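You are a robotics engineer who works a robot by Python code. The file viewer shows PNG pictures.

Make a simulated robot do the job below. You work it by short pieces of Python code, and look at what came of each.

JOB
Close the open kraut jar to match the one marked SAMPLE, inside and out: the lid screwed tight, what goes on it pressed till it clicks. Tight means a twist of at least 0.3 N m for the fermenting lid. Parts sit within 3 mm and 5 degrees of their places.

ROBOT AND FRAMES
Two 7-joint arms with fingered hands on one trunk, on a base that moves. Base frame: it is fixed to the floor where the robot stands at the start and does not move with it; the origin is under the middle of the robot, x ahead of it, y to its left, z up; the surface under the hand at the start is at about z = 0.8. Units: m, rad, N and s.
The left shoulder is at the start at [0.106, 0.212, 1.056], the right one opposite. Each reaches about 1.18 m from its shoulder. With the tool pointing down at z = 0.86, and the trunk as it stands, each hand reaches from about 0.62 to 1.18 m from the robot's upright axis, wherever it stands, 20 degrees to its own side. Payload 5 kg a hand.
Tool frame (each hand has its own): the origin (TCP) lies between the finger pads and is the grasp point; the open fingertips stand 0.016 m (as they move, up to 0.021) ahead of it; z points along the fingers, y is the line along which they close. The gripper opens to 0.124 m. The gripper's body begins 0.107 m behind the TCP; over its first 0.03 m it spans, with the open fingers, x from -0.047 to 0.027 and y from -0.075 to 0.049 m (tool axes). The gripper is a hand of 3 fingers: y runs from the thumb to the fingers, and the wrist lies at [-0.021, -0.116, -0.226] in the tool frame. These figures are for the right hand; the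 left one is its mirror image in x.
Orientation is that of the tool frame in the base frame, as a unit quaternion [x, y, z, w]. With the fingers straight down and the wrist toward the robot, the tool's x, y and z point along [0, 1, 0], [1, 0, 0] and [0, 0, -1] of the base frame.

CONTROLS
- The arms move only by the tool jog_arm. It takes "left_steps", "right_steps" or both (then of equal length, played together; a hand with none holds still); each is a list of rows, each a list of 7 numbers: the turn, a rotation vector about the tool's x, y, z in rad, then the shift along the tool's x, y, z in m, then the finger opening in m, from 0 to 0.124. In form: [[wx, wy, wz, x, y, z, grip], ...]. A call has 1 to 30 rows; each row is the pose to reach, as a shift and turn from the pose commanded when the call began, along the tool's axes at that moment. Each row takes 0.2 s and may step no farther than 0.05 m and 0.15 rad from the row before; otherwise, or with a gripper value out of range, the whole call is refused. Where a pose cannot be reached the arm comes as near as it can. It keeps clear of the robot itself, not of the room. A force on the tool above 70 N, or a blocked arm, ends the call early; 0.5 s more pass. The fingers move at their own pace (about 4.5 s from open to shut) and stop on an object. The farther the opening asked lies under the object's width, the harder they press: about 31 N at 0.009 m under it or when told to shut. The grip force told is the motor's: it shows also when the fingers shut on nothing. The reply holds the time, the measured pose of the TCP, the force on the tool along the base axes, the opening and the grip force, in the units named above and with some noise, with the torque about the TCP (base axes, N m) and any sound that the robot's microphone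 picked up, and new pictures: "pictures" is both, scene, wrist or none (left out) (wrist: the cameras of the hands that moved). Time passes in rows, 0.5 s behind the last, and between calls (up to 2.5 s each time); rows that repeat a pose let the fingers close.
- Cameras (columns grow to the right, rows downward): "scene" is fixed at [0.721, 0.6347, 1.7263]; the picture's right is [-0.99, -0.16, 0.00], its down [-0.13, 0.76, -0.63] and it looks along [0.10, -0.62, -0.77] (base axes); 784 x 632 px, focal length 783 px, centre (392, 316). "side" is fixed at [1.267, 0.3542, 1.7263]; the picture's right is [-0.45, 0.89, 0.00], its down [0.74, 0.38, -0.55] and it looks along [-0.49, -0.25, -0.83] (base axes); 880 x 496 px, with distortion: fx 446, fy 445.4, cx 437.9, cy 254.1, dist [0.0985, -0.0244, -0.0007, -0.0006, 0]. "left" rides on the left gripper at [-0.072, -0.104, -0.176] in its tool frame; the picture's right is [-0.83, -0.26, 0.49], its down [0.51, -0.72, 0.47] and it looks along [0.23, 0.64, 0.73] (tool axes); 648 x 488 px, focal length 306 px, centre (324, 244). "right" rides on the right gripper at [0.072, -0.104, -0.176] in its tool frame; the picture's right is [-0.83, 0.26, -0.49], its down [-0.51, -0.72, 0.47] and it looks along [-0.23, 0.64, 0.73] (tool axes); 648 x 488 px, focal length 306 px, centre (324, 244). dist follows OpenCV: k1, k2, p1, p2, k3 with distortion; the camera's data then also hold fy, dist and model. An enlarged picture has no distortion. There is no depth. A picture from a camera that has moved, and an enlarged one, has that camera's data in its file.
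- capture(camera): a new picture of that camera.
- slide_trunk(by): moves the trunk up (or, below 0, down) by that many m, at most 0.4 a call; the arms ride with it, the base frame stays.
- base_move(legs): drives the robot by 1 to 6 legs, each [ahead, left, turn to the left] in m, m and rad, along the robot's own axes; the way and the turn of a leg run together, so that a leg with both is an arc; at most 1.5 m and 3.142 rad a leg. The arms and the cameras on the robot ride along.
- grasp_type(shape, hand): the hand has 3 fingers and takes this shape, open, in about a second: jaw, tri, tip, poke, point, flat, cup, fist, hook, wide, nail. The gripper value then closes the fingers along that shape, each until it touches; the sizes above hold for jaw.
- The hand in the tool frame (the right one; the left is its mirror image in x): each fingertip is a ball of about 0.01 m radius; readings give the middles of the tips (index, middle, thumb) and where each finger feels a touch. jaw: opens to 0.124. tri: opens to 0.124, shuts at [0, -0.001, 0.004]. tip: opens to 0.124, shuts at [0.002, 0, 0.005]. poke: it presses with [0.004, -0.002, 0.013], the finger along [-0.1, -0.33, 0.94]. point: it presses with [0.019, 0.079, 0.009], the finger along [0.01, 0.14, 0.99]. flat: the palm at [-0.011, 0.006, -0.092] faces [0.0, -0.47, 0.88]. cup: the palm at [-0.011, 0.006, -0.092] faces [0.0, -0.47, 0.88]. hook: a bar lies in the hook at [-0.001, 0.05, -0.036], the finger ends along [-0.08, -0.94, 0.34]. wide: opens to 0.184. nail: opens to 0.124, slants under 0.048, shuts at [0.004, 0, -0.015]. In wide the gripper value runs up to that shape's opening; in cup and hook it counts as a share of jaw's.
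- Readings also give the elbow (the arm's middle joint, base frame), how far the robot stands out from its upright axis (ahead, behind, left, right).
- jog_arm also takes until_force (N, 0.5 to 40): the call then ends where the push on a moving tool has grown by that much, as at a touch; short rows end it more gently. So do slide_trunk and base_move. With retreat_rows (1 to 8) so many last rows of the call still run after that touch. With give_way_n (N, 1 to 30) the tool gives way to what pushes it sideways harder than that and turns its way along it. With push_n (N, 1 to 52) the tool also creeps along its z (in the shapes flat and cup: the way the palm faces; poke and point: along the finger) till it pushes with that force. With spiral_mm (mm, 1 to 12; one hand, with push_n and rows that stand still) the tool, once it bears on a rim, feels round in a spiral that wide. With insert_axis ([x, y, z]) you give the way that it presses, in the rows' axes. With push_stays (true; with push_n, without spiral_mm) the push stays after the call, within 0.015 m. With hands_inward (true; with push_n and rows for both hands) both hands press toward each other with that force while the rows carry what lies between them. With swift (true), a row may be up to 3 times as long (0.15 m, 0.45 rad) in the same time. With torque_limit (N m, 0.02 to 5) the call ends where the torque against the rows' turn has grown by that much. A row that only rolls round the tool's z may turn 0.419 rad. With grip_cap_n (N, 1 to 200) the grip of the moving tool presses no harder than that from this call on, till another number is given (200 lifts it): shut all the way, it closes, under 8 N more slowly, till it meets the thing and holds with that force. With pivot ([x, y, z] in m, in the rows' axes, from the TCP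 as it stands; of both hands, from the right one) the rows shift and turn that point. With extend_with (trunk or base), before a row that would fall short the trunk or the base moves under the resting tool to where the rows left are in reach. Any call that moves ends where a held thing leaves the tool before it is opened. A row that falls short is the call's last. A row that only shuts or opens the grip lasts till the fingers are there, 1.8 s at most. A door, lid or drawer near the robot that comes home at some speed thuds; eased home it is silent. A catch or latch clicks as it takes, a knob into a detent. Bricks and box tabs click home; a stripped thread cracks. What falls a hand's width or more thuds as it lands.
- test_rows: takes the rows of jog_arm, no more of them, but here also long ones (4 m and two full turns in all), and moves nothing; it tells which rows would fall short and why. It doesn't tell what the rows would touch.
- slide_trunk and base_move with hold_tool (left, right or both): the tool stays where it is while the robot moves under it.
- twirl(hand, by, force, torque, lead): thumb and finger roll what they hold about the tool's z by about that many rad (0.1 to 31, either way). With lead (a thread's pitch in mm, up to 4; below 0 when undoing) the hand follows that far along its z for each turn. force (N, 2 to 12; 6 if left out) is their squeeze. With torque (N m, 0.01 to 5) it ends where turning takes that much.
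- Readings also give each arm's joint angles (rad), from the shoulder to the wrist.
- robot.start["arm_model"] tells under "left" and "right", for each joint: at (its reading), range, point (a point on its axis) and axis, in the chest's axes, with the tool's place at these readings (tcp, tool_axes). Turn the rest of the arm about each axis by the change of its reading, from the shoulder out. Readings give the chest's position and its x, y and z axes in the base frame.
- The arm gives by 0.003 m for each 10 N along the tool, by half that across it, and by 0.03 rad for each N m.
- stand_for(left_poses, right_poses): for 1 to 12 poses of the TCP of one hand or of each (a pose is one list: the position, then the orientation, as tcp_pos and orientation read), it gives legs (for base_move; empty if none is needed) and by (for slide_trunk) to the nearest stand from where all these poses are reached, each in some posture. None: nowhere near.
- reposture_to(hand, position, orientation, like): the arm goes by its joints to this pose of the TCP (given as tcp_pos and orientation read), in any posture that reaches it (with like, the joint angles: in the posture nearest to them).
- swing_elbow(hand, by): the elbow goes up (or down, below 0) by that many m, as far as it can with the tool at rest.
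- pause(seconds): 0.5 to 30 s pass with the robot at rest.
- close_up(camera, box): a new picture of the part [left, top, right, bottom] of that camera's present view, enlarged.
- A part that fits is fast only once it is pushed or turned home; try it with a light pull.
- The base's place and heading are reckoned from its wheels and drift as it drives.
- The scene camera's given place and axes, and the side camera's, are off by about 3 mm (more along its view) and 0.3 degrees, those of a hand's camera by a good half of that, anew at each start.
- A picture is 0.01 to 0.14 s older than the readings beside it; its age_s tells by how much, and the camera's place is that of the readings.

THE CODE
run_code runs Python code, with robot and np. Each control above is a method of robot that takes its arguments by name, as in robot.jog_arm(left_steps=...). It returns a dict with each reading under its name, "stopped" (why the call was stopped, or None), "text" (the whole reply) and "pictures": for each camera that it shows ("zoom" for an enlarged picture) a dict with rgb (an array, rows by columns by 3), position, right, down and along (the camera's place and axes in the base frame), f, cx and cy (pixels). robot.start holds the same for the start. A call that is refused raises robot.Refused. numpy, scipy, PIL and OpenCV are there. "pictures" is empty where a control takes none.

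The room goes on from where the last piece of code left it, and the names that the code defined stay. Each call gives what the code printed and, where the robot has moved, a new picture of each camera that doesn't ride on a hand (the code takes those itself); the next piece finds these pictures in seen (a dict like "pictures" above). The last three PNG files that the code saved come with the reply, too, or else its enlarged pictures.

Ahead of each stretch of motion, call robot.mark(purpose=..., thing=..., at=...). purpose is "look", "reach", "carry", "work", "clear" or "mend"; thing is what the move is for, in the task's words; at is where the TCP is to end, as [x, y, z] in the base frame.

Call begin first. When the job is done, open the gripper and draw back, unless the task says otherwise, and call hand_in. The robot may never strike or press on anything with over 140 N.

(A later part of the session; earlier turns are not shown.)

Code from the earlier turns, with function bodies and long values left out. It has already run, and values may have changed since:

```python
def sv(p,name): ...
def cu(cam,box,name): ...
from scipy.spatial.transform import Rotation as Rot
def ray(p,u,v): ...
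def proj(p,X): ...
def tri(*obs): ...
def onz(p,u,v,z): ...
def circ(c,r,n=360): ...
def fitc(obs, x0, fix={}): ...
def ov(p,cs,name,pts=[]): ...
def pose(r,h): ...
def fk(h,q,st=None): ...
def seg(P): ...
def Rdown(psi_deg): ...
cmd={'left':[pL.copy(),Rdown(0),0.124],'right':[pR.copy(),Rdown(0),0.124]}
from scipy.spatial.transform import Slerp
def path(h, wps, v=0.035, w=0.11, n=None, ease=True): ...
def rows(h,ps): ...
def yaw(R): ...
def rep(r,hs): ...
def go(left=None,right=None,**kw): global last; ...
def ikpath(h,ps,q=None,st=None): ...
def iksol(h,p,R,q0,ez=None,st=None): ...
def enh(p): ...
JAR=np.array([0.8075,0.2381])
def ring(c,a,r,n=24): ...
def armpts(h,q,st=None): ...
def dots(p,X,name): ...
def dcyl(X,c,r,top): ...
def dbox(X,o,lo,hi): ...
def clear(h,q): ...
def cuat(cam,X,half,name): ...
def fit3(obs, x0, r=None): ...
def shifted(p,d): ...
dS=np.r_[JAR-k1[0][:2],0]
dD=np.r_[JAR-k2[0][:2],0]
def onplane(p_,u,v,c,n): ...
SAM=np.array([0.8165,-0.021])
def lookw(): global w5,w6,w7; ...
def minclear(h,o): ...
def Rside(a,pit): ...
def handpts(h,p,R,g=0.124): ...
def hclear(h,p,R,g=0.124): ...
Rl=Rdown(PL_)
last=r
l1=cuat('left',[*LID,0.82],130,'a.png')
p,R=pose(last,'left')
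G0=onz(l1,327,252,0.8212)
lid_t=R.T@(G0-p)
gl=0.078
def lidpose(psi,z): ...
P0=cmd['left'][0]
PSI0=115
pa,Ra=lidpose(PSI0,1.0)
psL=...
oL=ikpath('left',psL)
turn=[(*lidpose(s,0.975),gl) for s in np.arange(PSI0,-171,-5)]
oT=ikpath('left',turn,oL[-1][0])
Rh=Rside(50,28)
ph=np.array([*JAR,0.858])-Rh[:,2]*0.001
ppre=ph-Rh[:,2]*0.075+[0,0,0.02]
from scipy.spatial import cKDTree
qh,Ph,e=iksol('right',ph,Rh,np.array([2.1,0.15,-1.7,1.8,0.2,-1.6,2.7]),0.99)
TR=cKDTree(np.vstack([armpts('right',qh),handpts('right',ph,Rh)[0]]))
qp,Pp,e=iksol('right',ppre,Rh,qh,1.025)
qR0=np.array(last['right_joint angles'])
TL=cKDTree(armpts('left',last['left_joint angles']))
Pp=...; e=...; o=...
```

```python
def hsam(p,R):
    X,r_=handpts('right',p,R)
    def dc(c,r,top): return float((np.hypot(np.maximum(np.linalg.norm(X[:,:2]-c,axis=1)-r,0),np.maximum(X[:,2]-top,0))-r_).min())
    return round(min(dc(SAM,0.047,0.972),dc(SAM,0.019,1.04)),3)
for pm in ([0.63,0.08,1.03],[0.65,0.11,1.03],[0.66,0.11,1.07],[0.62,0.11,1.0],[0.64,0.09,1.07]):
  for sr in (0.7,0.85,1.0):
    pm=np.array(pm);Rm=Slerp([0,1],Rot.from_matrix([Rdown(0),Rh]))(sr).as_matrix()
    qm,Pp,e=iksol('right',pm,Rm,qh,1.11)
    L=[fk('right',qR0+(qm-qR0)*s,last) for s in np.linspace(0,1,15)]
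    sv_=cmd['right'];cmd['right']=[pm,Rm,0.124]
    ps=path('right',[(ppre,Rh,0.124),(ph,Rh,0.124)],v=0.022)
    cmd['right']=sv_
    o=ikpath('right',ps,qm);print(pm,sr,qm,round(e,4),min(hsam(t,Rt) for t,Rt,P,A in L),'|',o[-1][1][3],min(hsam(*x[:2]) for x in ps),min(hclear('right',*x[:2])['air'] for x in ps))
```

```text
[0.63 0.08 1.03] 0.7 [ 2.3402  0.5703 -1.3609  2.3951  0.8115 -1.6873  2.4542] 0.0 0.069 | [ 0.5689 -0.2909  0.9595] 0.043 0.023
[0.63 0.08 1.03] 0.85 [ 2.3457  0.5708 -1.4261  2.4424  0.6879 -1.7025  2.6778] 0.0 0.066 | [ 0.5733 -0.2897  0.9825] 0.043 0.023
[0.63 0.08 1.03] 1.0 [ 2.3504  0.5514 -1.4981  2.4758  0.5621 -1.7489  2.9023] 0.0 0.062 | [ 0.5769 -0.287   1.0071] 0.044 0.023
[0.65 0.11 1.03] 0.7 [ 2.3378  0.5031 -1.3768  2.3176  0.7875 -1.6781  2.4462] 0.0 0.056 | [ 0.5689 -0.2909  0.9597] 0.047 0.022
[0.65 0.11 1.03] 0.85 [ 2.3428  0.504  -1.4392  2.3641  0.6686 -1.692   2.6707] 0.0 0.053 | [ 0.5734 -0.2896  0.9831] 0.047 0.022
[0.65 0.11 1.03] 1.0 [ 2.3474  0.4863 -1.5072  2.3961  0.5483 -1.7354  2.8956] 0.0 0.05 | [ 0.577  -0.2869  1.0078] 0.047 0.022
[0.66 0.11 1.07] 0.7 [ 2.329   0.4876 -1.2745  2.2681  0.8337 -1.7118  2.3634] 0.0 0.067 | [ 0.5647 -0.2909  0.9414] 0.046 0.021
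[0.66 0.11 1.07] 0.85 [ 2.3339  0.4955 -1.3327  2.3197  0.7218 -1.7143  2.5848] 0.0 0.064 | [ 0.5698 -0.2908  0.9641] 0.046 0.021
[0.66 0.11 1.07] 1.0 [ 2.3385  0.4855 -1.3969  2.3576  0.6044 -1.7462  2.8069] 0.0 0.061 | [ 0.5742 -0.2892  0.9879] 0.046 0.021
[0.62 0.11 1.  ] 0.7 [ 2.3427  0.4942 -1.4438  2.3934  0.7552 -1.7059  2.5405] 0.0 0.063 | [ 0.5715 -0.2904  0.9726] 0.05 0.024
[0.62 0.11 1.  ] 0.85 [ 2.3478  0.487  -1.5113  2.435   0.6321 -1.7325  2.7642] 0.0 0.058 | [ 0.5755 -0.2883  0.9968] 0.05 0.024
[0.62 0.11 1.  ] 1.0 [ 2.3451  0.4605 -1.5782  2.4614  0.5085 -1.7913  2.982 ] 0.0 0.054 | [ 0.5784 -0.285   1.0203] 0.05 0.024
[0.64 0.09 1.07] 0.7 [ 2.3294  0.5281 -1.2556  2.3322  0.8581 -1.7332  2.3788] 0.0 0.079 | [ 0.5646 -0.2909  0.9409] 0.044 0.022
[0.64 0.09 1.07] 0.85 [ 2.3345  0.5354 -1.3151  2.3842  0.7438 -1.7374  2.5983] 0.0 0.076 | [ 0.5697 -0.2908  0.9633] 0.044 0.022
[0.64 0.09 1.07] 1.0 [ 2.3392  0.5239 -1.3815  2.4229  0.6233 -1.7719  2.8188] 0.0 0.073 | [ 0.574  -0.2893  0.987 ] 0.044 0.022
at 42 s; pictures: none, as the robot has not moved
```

```python
pm=np.array([0.645,0.10,1.03]);Rm=Slerp([0,1],Rot.from_matrix([Rdown(0),Rh]))(0.9).as_matrix()
qm,Pp,e=iksol('right',pm,Rm,qh,1.115)
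robot.mark(purpose='reach',thing='open kraut jar, to hold it',at=ph.tolist())
r=robot.reposture_to(hand='right',position=pm.tolist(),orientation=Rot.from_matrix(Rm).as_quat().tolist(),like=qm.tolist());last=r
cmd['right']=[pm,Rm,0.124];rep(r,['right'])
ps=path('right',[(ppre+[0,0.002,0.004],Rh,0.124),(ph,Rh,0.124)],v=0.02)
o=ikpath('right',ps);mc=minclear('right',o);print(o[-1][1][3],mc)
tx=robot.test_rows(right_steps=rows('right',ps))['text'];print(tx)
if mc['table']>0.04 and tx.startswith('every'):
    r=go(right=ps);print(clear('right',r['right_joint angles']))
g1=cuat('right',[*JAR,0.88],200,'a.png');g2=cuat('scene',[0.77,0.19,0.88],130,'b.png')
```

```text
t 45.1 stopped: None
right p [0.6448 0.0994 1.0308] cmd [0.645 0.1   1.03 ] yaw -36.2 z [ 0.5052  0.6563 -0.5604] F [0.1, 0.6, 0.2] T [-0.01, -0.02, -0.01] w 0.1241 gf 0.0 
  tips [[0.0094, 0.0702, 0.0038], [-0.0163, 0.072, 0.0051], [0.0, -0.0717, 0.0024]] q [2.272, 0.513, -1.393, 2.4, 0.604, -1.742, 2.69] elb [0.5403, -0.4177, 1.0786]
   left_touch : [[-0.0068, 0.0439, 0.0051], [0.0143, 0.0435, 0.0048], [-0.0003, -0.0451, 0.0039]]
[ 0.5704 -0.2906  0.9675] {'jar': 0.107, 'sample': 0.1, 'panel': 0.352, 'table': 0.072}
every row is in reach
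right fingertips at the last pose, as now bent (base frame): [[0.866, 0.198, 0.865], [0.86, 0.189, 0.842], [0.753, 0.285, 0.858]]
t 48.9 stopped: None
right p [0.8081 0.2377 0.8587] cmd [0.8069 0.2374 0.8585] yaw -39.9 z [ 0.5668  0.6777 -0.4685] F [-0.2, -0.7, 0.0] T [-0.01, 0.01, 0.01] w 0.1241 gf 0.0 
  tips [[0.0094, 0.0702, 0.0038], [-0.0163, 0.072, 0.0051], [0.0, -0.0717, 0.0024]] q [1.843, 0.23, -1.408, 1.852, 0.063, -1.473, 2.613] elb [0.5448, -0.2835, 0.8856]
   left_touch : [[-0.0062, 0.0435, 0.0047], [0.0151, 0.044, 0.0048], [-0.0001, -0.0446, 0.0043]]
   right joints allow a turn about the tool's z of : [1.571, -4.014]
{'jar': np.float64(0.106), 'sample': np.float64(0.109), 'panel': np.float64(0.351), 'table': np.float64(0.003)}
at 49 s; pictures: scene, side, a.png, b.png
```

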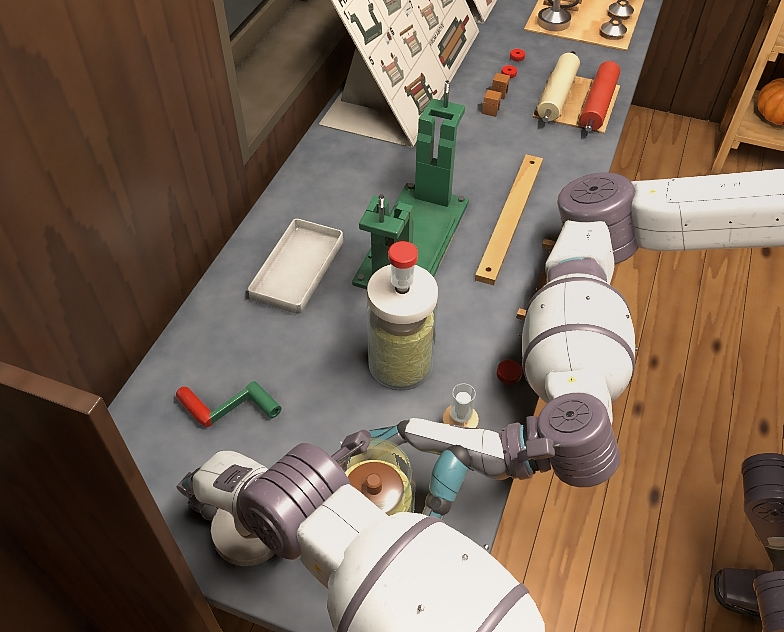

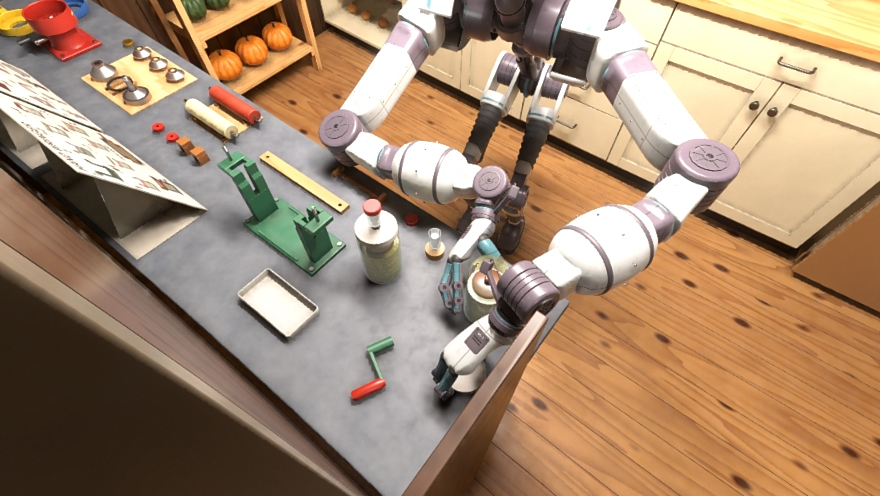

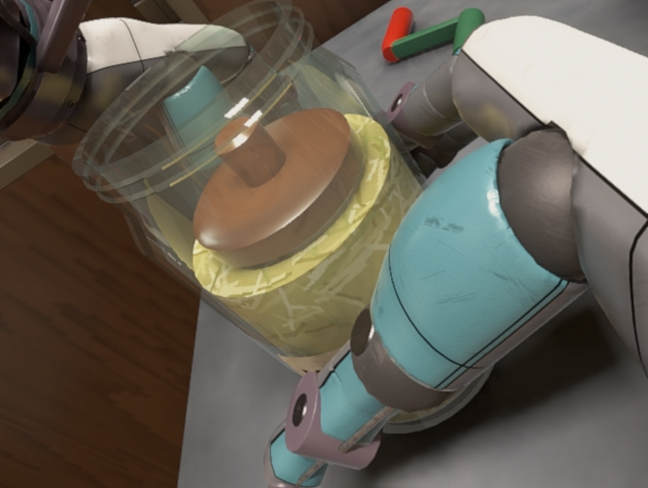

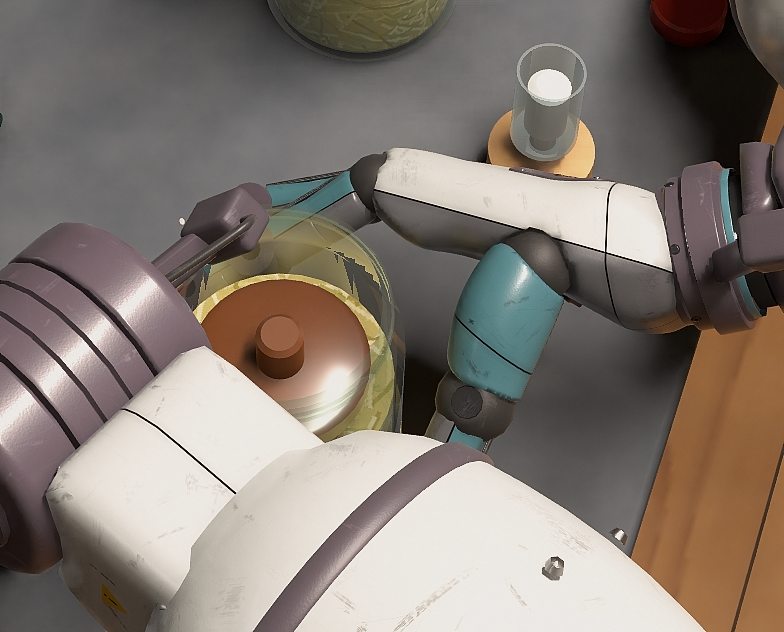

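```python
e1=cuat('side',[0.56,-0.2,0.85],90,'a.png')
r=robot.swing_elbow(hand='right',by=0.07);last=r;rep(r,['right']);print(clear('right',r['right_joint angles']))
robot.mark(purpose='work',thing='hold the open kraut jar',at=ph.tolist())
r=go(right=[(ph+[-0.0005,0.0003,0],Rh,0.085)],grip_cap_n=20);print(clear('right',r['right_joint angles']))
g1=cuat('right',[*JAR,0.93],150,'b.png');g2=cuat('scene',[*JAR,0.93],90,'c.png')
ov(g1,[[*JAR,0.911,0.0432],[*JAR,0.968,0.0405],[*JAR,0.9228,0.034]],'b.png');ov(shifted(g2,dS),[[*JAR,0.911,0.0432],[*JAR,0.968,0.0405],[*JAR,0.9428,0.007]],'c.png')
```

```text
t 50.0 stopped: None
right p [0.8077 0.2377 0.859 ] cmd [0.8069 0.2374 0.8585] yaw -40.0 z [ 0.5686  0.6773 -0.4668] F [0.6, 0.2, 0.4] T [0.02, -0.04, -0.03] w 0.1241 gf 0.0 
  tips [[0.0094, 0.0702, 0.0038], [-0.0163, 0.072, 0.0051], [0.0, -0.0717, 0.0024]] q [1.983, 0.241, -1.557, 1.852, 0.145, -1.457, 2.761] elb [0.5653, -0.292, 0.9446]
   left_touch : [[-0.0064, 0.0438, 0.0053], [0.015, 0.0443, 0.0051], [-0.0003, -0.0454, 0.0041]]
{'jar': np.float64(0.108), 'sample': np.float64(0.103), 'panel': np.float64(0.353), 'table': np.float64(0.061)}
t 51.5 stopped: None
right p [0.8076 0.2378 0.8591] cmd [0.8064 0.2377 0.8585] yaw -39.9 z [ 0.5678  0.6778 -0.4672] F [0.7, 0.1, 0.9] T [0.02, 0.0, -0.03] w 0.0902 gf 19.8 
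  tips [[0.0087, 0.0522, 0.0048], [-0.0147, 0.0541, 0.005], [-0.0003, -0.0541, 0.0044]] q [1.962, 0.241, -1.531, 1.854, 0.134, -1.461, 2.735] elb [0.5632, -0.2909, 0.933]
   left_touch : [[-0.0059, 0.0453, 0.0051], [0.0135, 0.0444, 0.0053], [0.0009, -0.0454, 0.0046]]
   right_touch : [[0.009, 0.047, 0.0053], [-0.0157, 0.0478, 0.0045], [0.0004, -0.046, 0.0034]]
   right joints allow a turn about the tool's z of : [1.571, -4.014]
{'jar': np.float64(0.108), 'sample': np.float64(0.104), 'panel': np.float64(0.354), 'table': np.float64(0.056)}
at 51 s; pictures: scene, side, a.png, b.png, c.png
```

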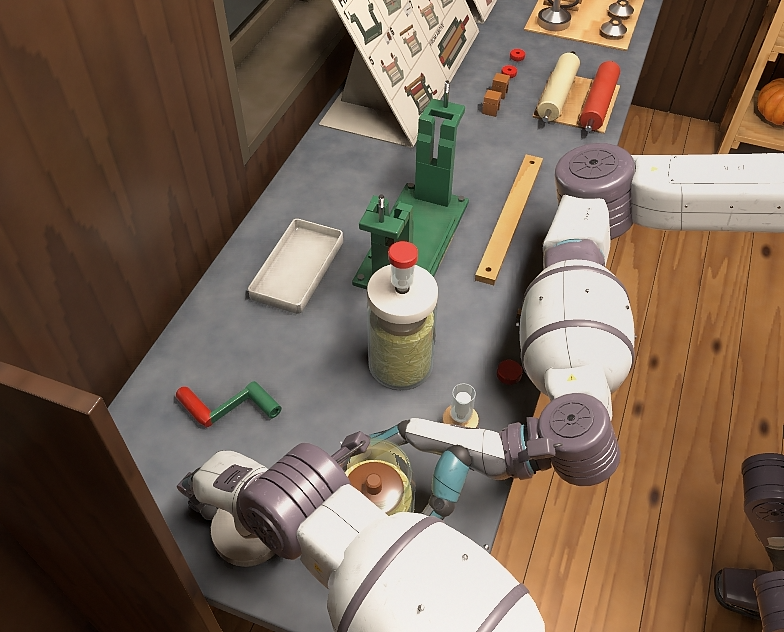

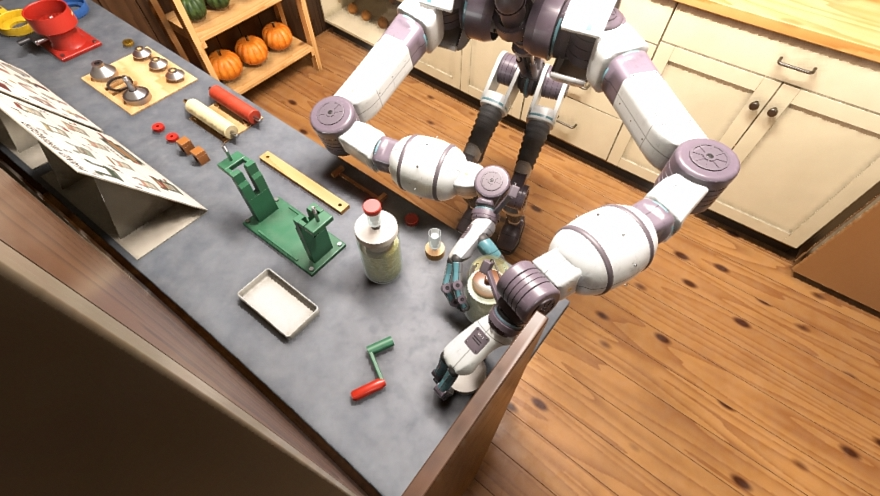

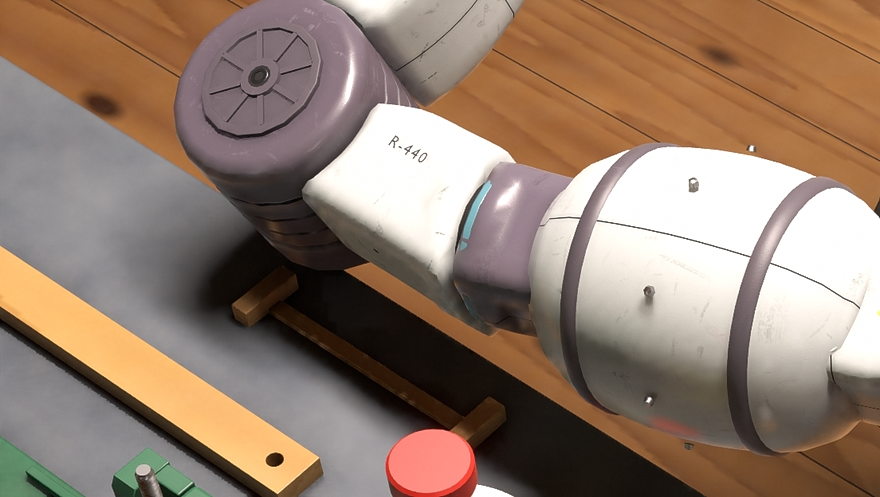

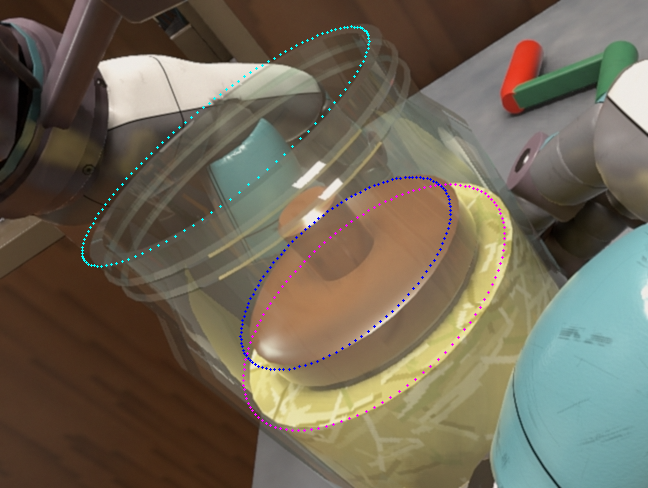

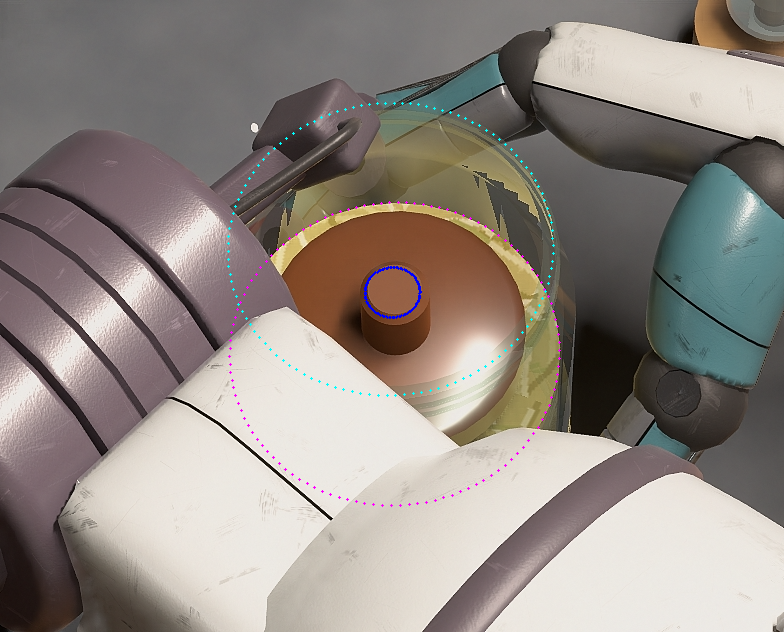

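```python
lid_t=np.array([0.0015,-0.001,-0.0018]);PSI0=85;gl=0.080
pa,Ra=lidpose(PSI0,0.997)
robot.mark(purpose='carry',thing='fermenting lid onto the jar',at=[float(pa[0]),float(pa[1]),0.976])
P0=cmd['left'][0]
psL=path('left',[(P0+[0,0,0.05],Rl,gl),([0.958,0.257,0.93],Rdown(-12),gl),([0.93,0.252,1.01],Rdown(15),gl),([0.85,0.242,1.025],Rdown(60),gl),(pa,Ra,gl)],v=0.027,w=0.11)
tx=robot.test_rows(left_steps=rows('left',psL))['text'];print(len(psL),tx)
r=go(left=psL);print(clear('left',r['left_joint angles']))
def looklid(z=0.98):
    global a1,a2,a3,a4
    a1=cuat('right',[*JAR,z-0.02],150,'a.png');a2=shifted(cuat('scene',[*JAR,z],75,'x.png'),dS);a3=shifted(cuat('side',[*JAR,z],73,'b.png'),dD);a4=cuat('left',[*JAR,z],120,'c.png')
looklid()
```

```text
24 every row is in reach
left fingertips at the last pose, as now bent (base frame): [[0.822, 0.288, 0.992], [0.799, 0.291, 0.992], [0.805, 0.185, 0.993]]
t 56.7 stopped: None
left p [0.8089 0.2379 0.9967] cmd [0.8091 0.239  0.997 ] yaw 85.1 z [ 0.0039 -0.0022 -1.    ] F [0.2, -0.3, -0.4] T [0.0, 0.0, 0.02] w 0.082 gf 7.4 
  tips [[-0.008, 0.0509, 0.0044], [0.0156, 0.0522, 0.0057], [0.0002, -0.0543, 0.0029]] q [2.704, 0.599, -1.911, 1.587, 1.496, -1.972, 2.314] elb [0.4799, 0.4537, 1.2364]
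   left_touch : [[-0.0064, 0.0439, 0.0046], [0.0153, 0.0444, 0.0051], [0.0002, -0.0451, 0.0024]]
   right_touch : [[0.0083, 0.047, 0.0051], [-0.0159, 0.0473, 0.0051], [0.0001, -0.0465, 0.0042]]
   left joints allow a turn about the tool's z of : [4.887, -1.047]
{'jar': np.float64(0.182), 'sample': np.float64(0.162), 'panel': np.float64(0.235), 'table': np.float64(0.338)}
at 57 s; pictures: scene, side, x.png, b.png, c.png
```

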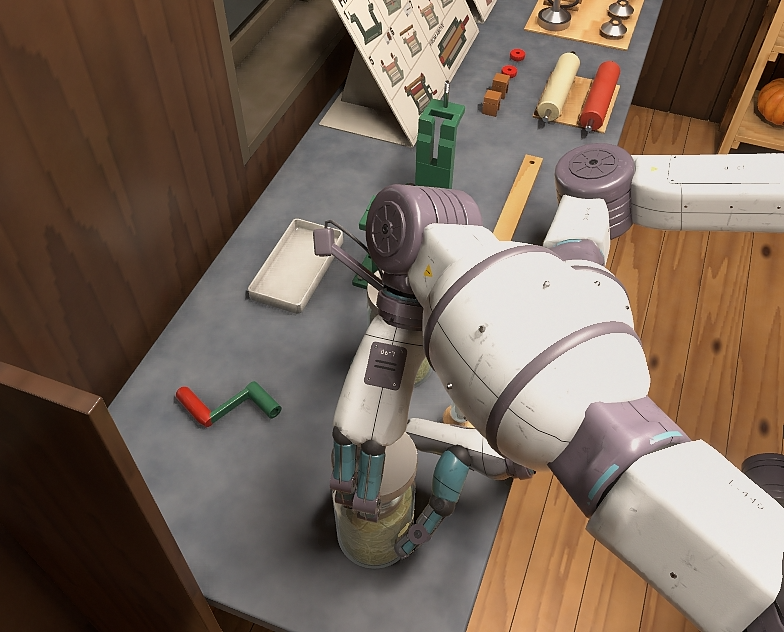

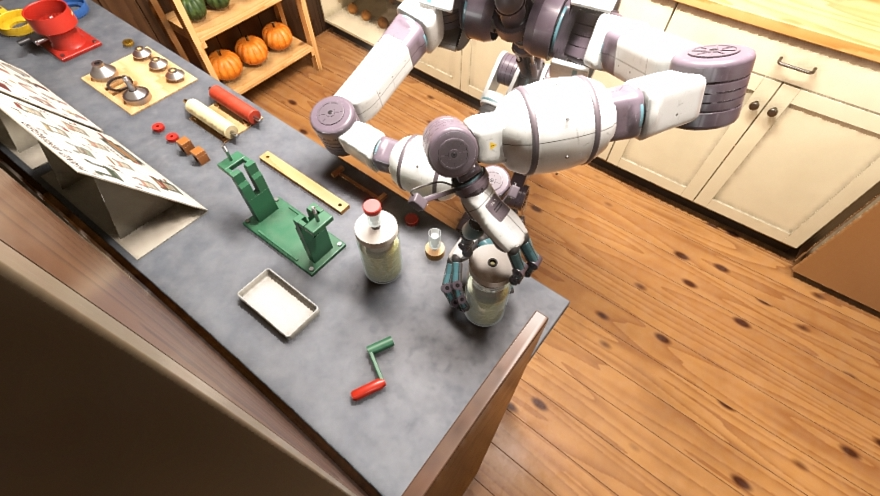

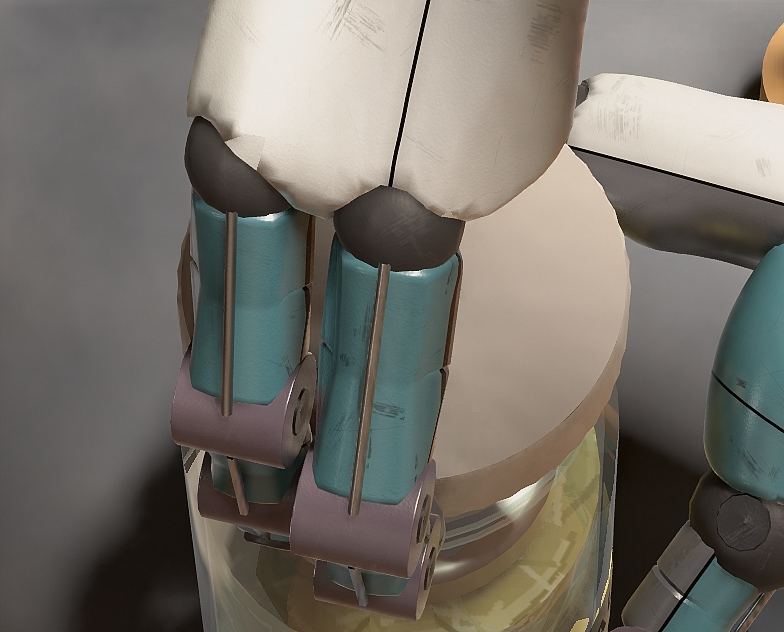

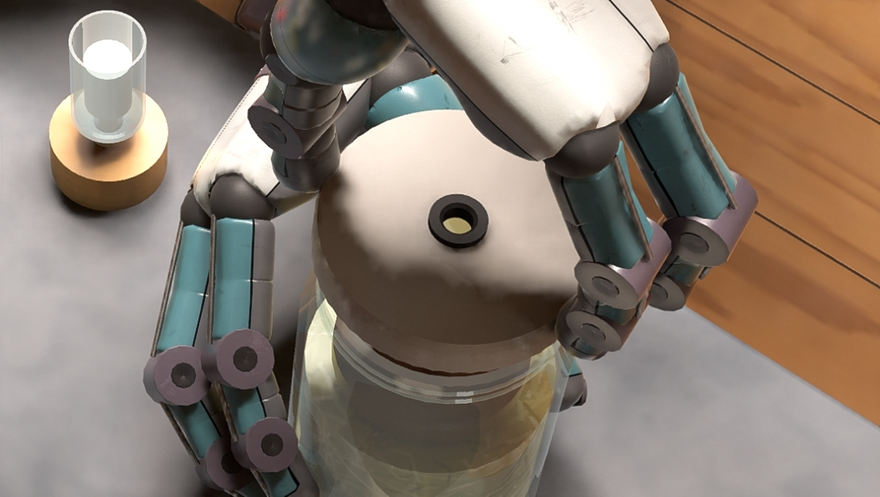

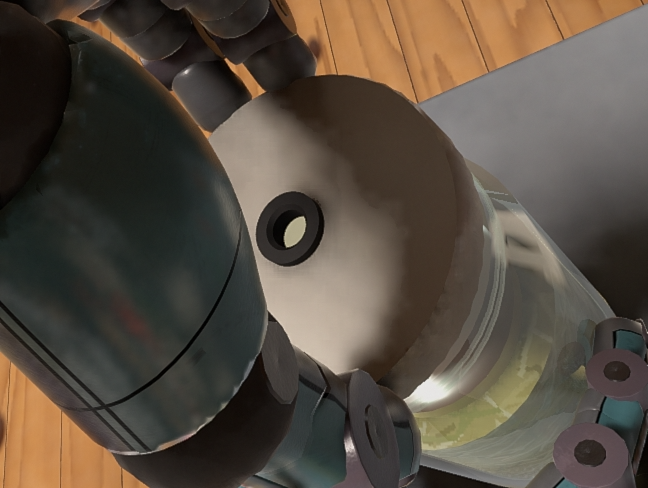

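```python
G,e=tri((a3,458,218.5),(a4,288,227.5));p,R=pose(last,'left');print(G,e,R.T@(G-p))
o2=[(568,145),(612,210),(627,290),(600,375),(530,445),(445,478)]
o3=[(317,225),(345,148),(420,110),(350,298),(420,338),(480,343),(545,324)]
o4=[(215,130),(270,88),(330,75),(400,97),(450,160),(458,220),(425,310),(370,365)]
print(fit3([(a2,o2),(a3,o3),(a4,o4)],[*JAR,0.997,0.044]))
zt=G[2]-0.002
for p_,n in ((a1,'a.png'),(a3,'b.png'),(a2,'c.png')):
    ov(p_,[[*JAR,zt,0.0445],[*JAR,0.968,0.0405],[*JAR,zt-0.018,0.0455],[*JAR,G[2],0.009]],n)
```

```text
[0.8056 0.2378 0.999 ] [np.float64(0.5), np.float64(0.5)] [ 0.0033 -0.0004 -0.0023]
(array([ 0.8057,  0.2383,  0.9975, -0.0077,  0.0418,  0.0448]), 0.74)
at 57 s; pictures: a.png, b.png, c.png
```

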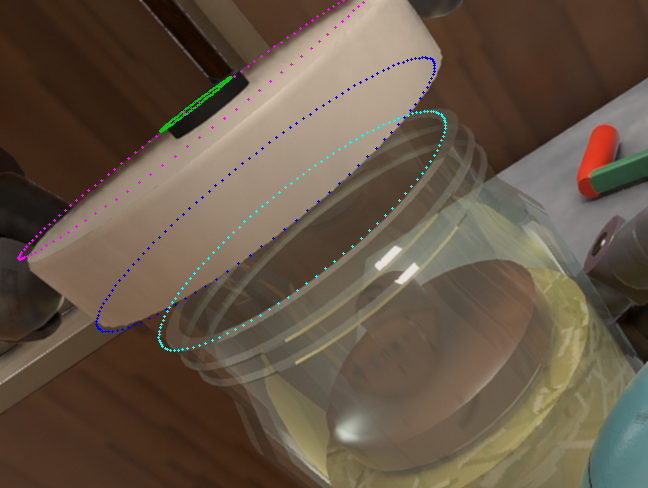

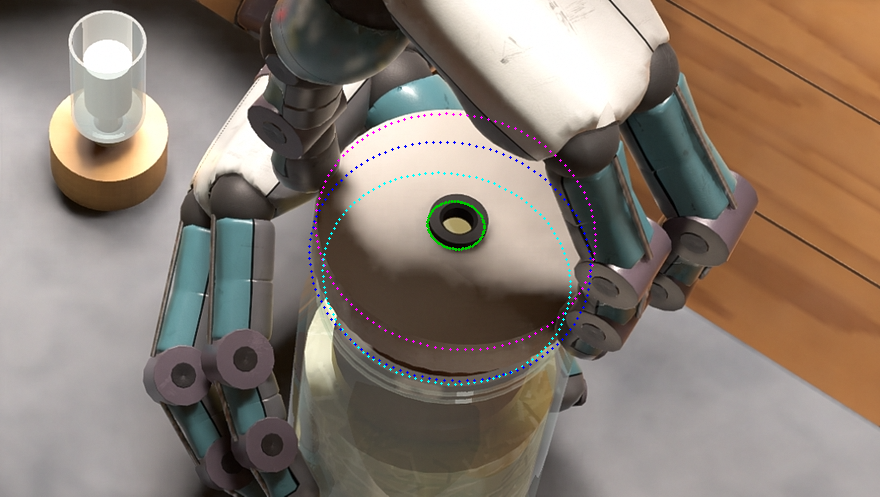

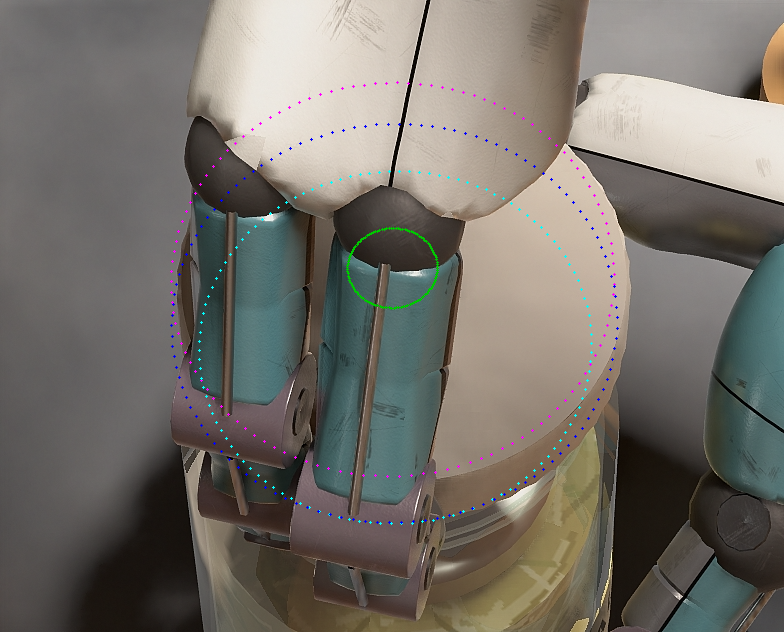

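```python
lid_t=np.array([0.0031,-0.0008,-0.0018]);gl=0.076
zs=[0.995,0.992,0.989,0.9865,0.9845,0.983,0.9815,0.980,0.9788,0.9776,0.9765,0.9755,0.9745,0.9735,0.9725,0.9715]
r=go(left=[(*lidpose(PSI0,z),gl) for z in zs],until_force=4,grip_cap_n=18)
looklid(0.97)
p,R=pose(last,'left');zt=p[2]+0.0005
for p_,n in ((a1,'a.png'),(a3,'b.png'),(a2,'c.png')):
    ov(p_,[[*JAR,zt,0.0445],[*JAR,0.911,0.0432],[*JAR,zt-0.018,0.0455],[*JAR,zt+0.002,0.009]],n)
```

```text
t 60.0 stopped: stopped in row 14 (left hand): the force on the tool changed by as much as was asked; the commanded pose now lies on the row's line, as far along as the tool got
left p [0.811  0.2384 0.9778] cmd [0.811  0.2384 0.9778] yaw 85.2 z [ 0.004  -0.0002 -1.    ] F [1.6, 1.8, 1.2] T [0.03, 0.01, 0.05] w 0.0833 gf 18.0 
  tips [[-0.008, 0.0509, 0.0044], [0.0156, 0.0522, 0.0057], [0.0009, -0.0531, 0.0036]] q [2.676, 0.6, -1.911, 1.593, 1.478, -1.96, 2.33] elb [0.486, 0.4536, 1.2205]
   left_touch : [[-0.0059, 0.0436, 0.0052], [0.0154, 0.0432, 0.0049], [0.0011, -0.0452, 0.0035]]
   right_touch : [[0.0084, 0.0471, 0.0052], [-0.0154, 0.0472, 0.0051], [-0.0005, -0.0463, 0.0035]]
   left joints allow a turn about the tool's z of : [4.887, -1.047]
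   stopped in row 14 (left hand) : the force on the tool changed by as much as was asked; the commanded pose now lies on the row's line, as far along as the tool got
at 60 s; pictures: scene, side, a.png, b.png, c.png
```

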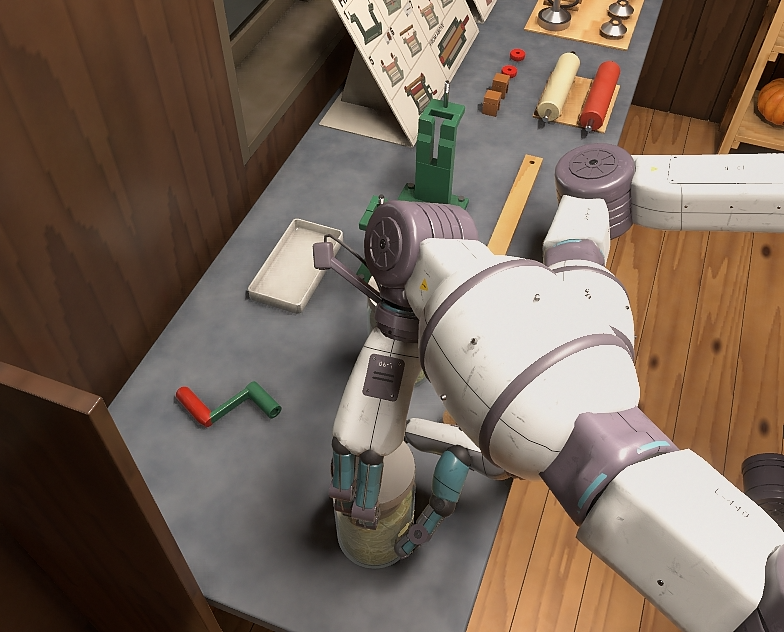

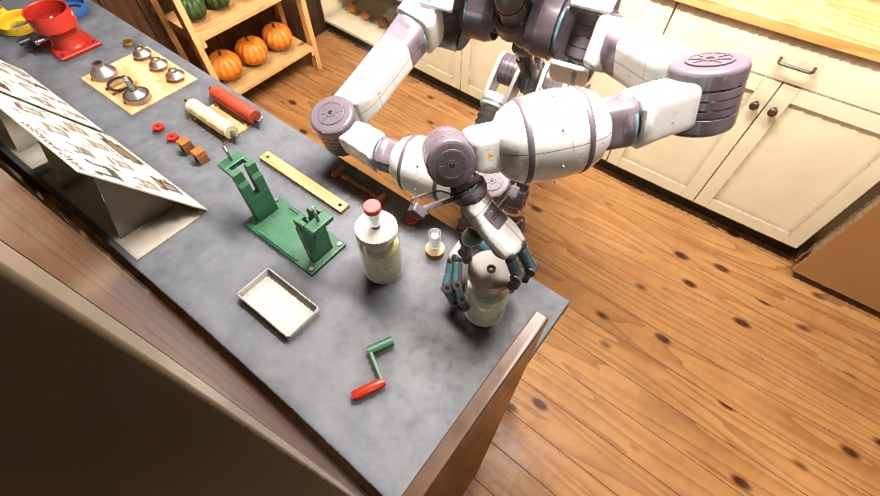

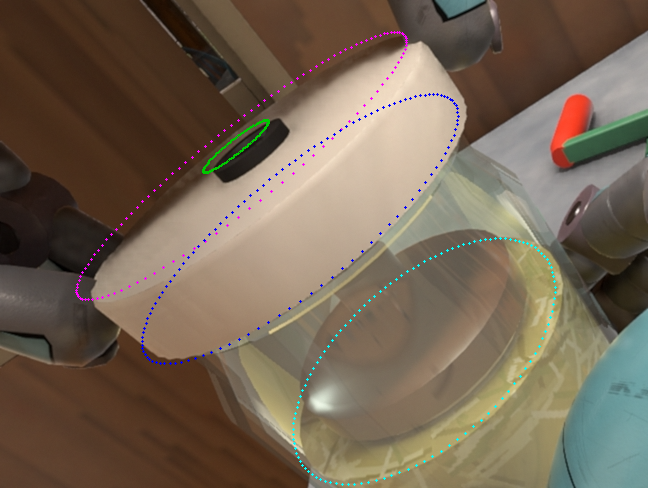

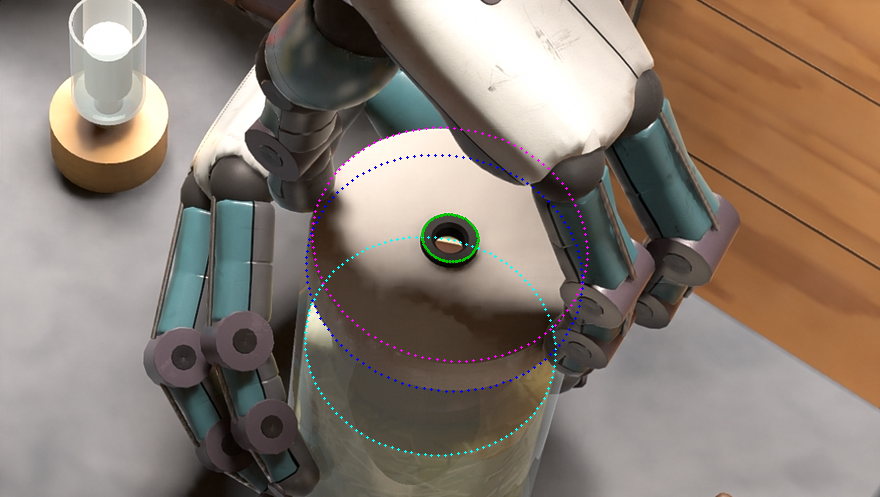

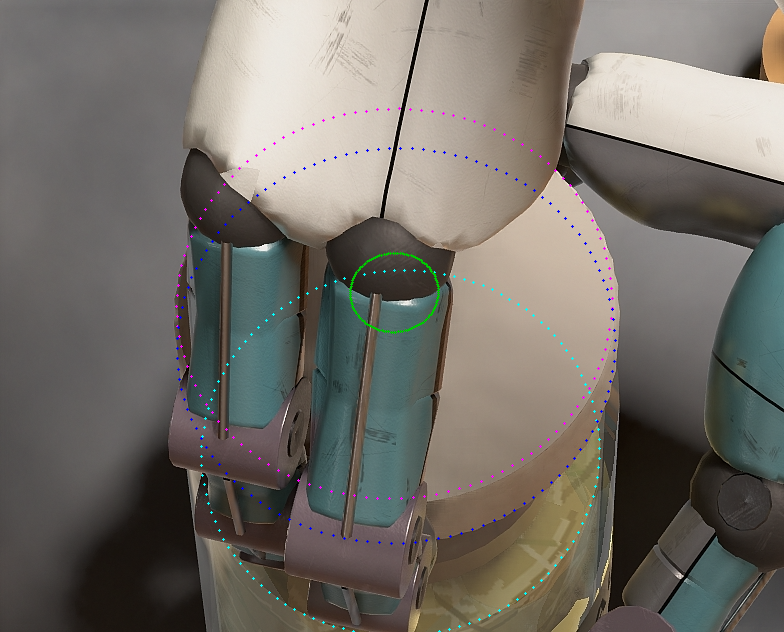

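```python
cmd['left']=[*lidpose(PSI0,0.9772),gl]
robot.mark(purpose='work',thing='screw the fermenting lid tight',at=[float(JAR[0]),float(JAR[1]),0.974])
n=28;u=np.arange(1,n+1)/n;a=0.1;vm=1/(1-a)
u=np.where(u<a,vm*u*u/(2*a),np.where(u>1-a,1-vm*(1-u)**2/(2*a),vm*(u-a/2)))
ps=[(*lidpose(PSI0-190*x,0.9772),gl) for x in u]
print(robot.test_rows(left_steps=rows('left',ps))['text'])
r=go(left=ps,push_n=5,torque_limit=0.3,grip_cap_n=15)
print(r['text']);print(clear('left',r['left_joint angles']))
looklid(0.97)
p,R=pose(last,'left');zt=0.9783
for p_,n in ((a1,'a.png'),(a3,'b.png'),(a2,'c.png')):
    ov(p_,[[*JAR,zt,0.0445],[*JAR,0.911,0.0432],[*JAR,zt-0.018,0.0455],[*JAR,zt+0.002,0.009]],n)
```

```text
left hand would fall short: row 26, 27, 28 (row 26: joint 3, 7 at its end (1 is at the shoulder); short by 0.001 m and 1.955 rad; another posture of the arm reaches the last pose; with extend_with the robot looks for a place from which the rows are in reach)
left fingertips at the last pose, as now bent (base frame): [[0.784, 0.19, 0.972], [0.806, 0.183, 0.972], [0.818, 0.288, 0.973]]
t 66.2 stopped: None
left p [0.8044 0.237  0.9737] cmd [0.8044 0.237  0.9737] yaw -104.8 z [ 0.0037 -0.0025 -1.    ] F [0.5, 3.9, 3.5] T [0.01, 0.0, 0.09] w 0.0824 gf 14.6 
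  tips [[-0.0076, 0.0506, 0.0056], [0.0163, 0.0513, 0.0052], [-0.0012, -0.054, 0.0034]] q [2.302, 0.791, -1.377, 1.309, 2.178, -1.614, -1.213] elb [0.4651, 0.5276, 1.088]
   left_touch : [[-0.0055, 0.0433, 0.0059], [0.0156, 0.0428, 0.0055], [-0.0006, -0.0462, 0.0021]]
   right_touch : [[0.0077, 0.0466, 0.0056], [-0.0155, 0.0471, 0.0042], [0.0003, -0.0461, 0.004]]
   left joints allow a turn about the tool's z of : [1.571, -4.363]
time_s: 66.2
left_tcp_pos: [0.8044, 0.237, 0.9737]
left_orientation: [0.992, -0.129, 0.002, 0.001]
left_wrist_force: [0.5, 3.9, 3.5]
left_torque: [0.01, 0.0, 0.09]
left_gripper_width: 0.0824
left_grasp_force: 14.6
left_shape: jaw
left_fingertips: [[-0.0076, 0.0506, 0.0056], [0.0163, 0.0513, 0.0052], [-0.0012, -0.054, 0.0034]]
left_touch: [[-0.0055, 0.0433, 0.0059], [0.0156, 0.0428, 0.0055], [-0.0006, -0.0462, 0.0021]]
left_joint angles: [2.302, 0.791, -1.377, 1.309, 2.178, -1.614, -1.213]
left_elbow: [0.4651, 0.5276, 1.088]
right_tcp_pos: [0.8065, 0.2373, 0.8586]
right_orientation: [0.776, 0.362, 0.47, -0.216]
right_wrist_force: [0.2, -1.9, 0.2]
right_torque: [-0.04, -0.03, -0.11]
right_gripper_width: 0.0879
right_grasp_force: 11.9
right_shape: jaw
right_fingertips: [[0.0082, 0.0536, 0.0048], [-0.0162, 0.054, 0.0055], [-0.0003, -0.0541, 0.0044]]
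right_touch: [[0.0077, 0.0466, 0.0056], [-0.0155, 0.0471, 0.0042], [0.0003, -0.0461, 0.004]]
right_joint angles: [1.962, 0.241, -1.531, 1.854, 0.133, -1.464, 2.737]
right_elbow: [0.5621, -0.2925, 0.9336]
left joints allow a turn about the tool's z of: [1.571, -4.363]
trunk travel left (down, up): [-0.244, 0.319]
robot x, y, heading: [-0.005, -0.0032, -0.0]
stands out: [0.913, 0.301, 0.612, 0.353]
chest position: [0.089, -0.0022, 1.0678]
chest axes: [[0.7917, 0.0, -0.6109], [0.0, 1.0, -0.0001], [0.6109, 0.0001, 0.7917]]
{'jar': np.float64(0.158), 'sample': np.float64(0.298), 'panel': np.float64(0.075), 'table': np.float64(0.269)}
at 66 s; pictures: scene, side, a.png, b.png, c.png
```

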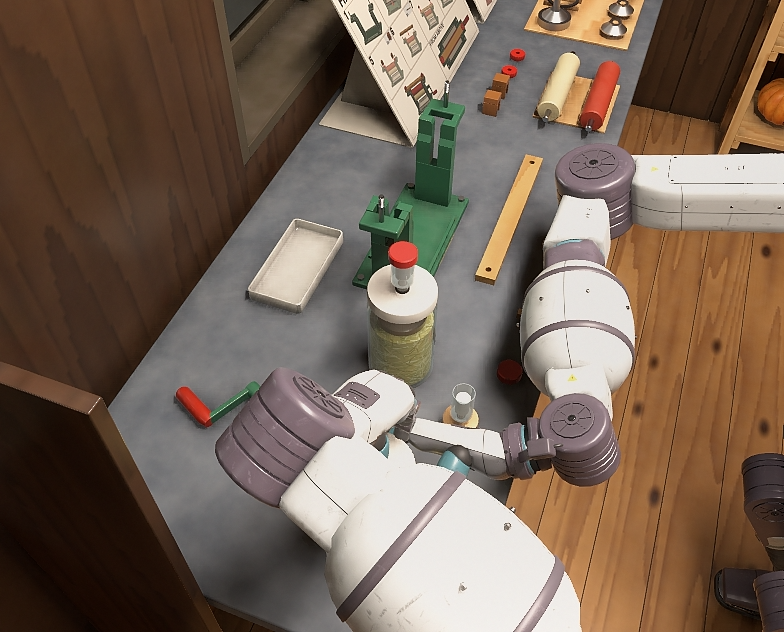

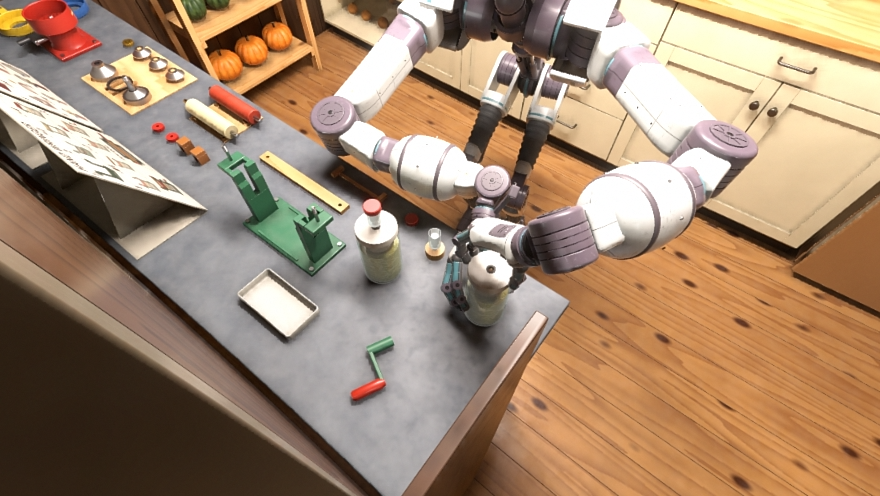

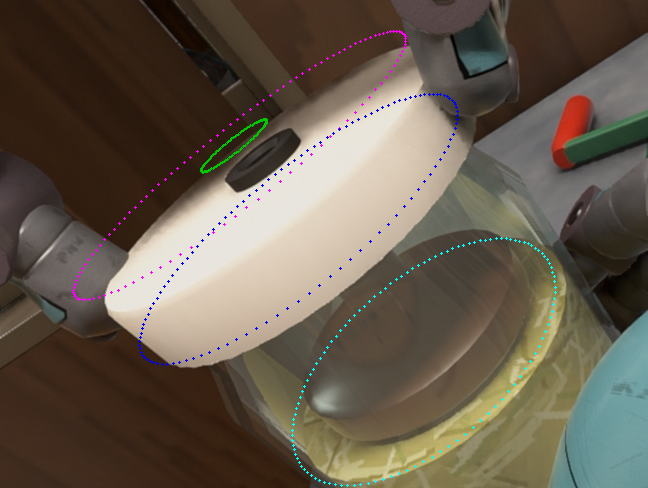

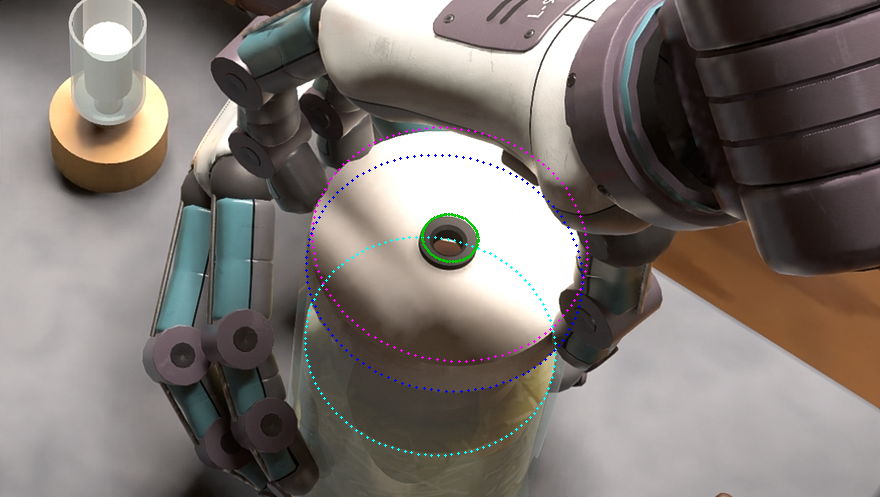

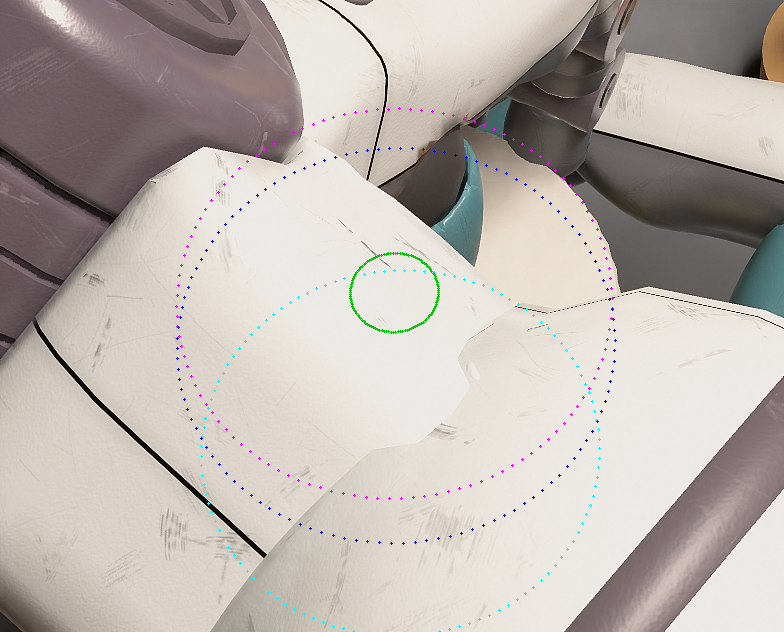

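```python
cmd['left']=[*lidpose(-105,0.9728),gl]
def easeu(n,a=0.1):
    u=np.arange(1,n+1)/n;vm=1/(1-a)
    return np.where(u<a,vm*u*u/(2*a),np.where(u>1-a,1-vm*(1-u)**2/(2*a),vm*(u-a/2)))
ps=[(cmd['left'][0],cmd['left'][1],0.104)]+[(*lidpose(-105+175*x,0.9728-0.0015*x),0.104) for x in easeu(24)]
ps.append((ps[-1][0],ps[-1][1],gl))
tx=robot.test_rows(left_steps=rows('left',ps))['text'];print(tx)
if tx.startswith('every'):
    r=go(left=ps,grip_cap_n=15);print(r['right_wrist_force'],r['right_torque'],r['right_grasp_force'])
    looklid(0.97);sv(a1,'a.png')
```

```text
every row is in reach
left fingertips at the last pose, as now bent (base frame): [[0.836, 0.281, 0.965], [0.813, 0.29, 0.965], [0.794, 0.185, 0.967]]
t 75.0 stopped: None
left p [0.8113 0.2363 0.9694] cmd [0.8107 0.2378 0.9713] yaw 70.2 z [ 0.0075 -0.0033 -1.    ] F [0.0, 1.2, 0.0] T [-0.01, 0.05, 0.02] w 0.0845 gf 15.1 
  tips [[-0.0088, 0.0507, 0.0049], [0.0157, 0.0516, 0.0044], [-0.0011, -0.0526, 0.0037]] q [2.601, 0.675, -1.789, 1.693, 1.314, -1.918, 2.117] elb [0.4765, 0.4853, 1.1894]
   left_touch : [[-0.0067, 0.0438, 0.005], [0.0145, 0.0439, 0.0047], [0.0006, -0.045, 0.0036]]
   right_touch : [[0.0081, 0.0462, 0.0044], [-0.0156, 0.0461, 0.0049], [-0.0002, -0.0459, 0.0043]]
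   left joints allow a turn about the tool's z of : [4.712, -1.222]
[0.0, -1.7, 0.1] [0.0, 0.01, -0.01] 11.7
at 75 s; pictures: scene, side, b.png, c.png, a.png
```

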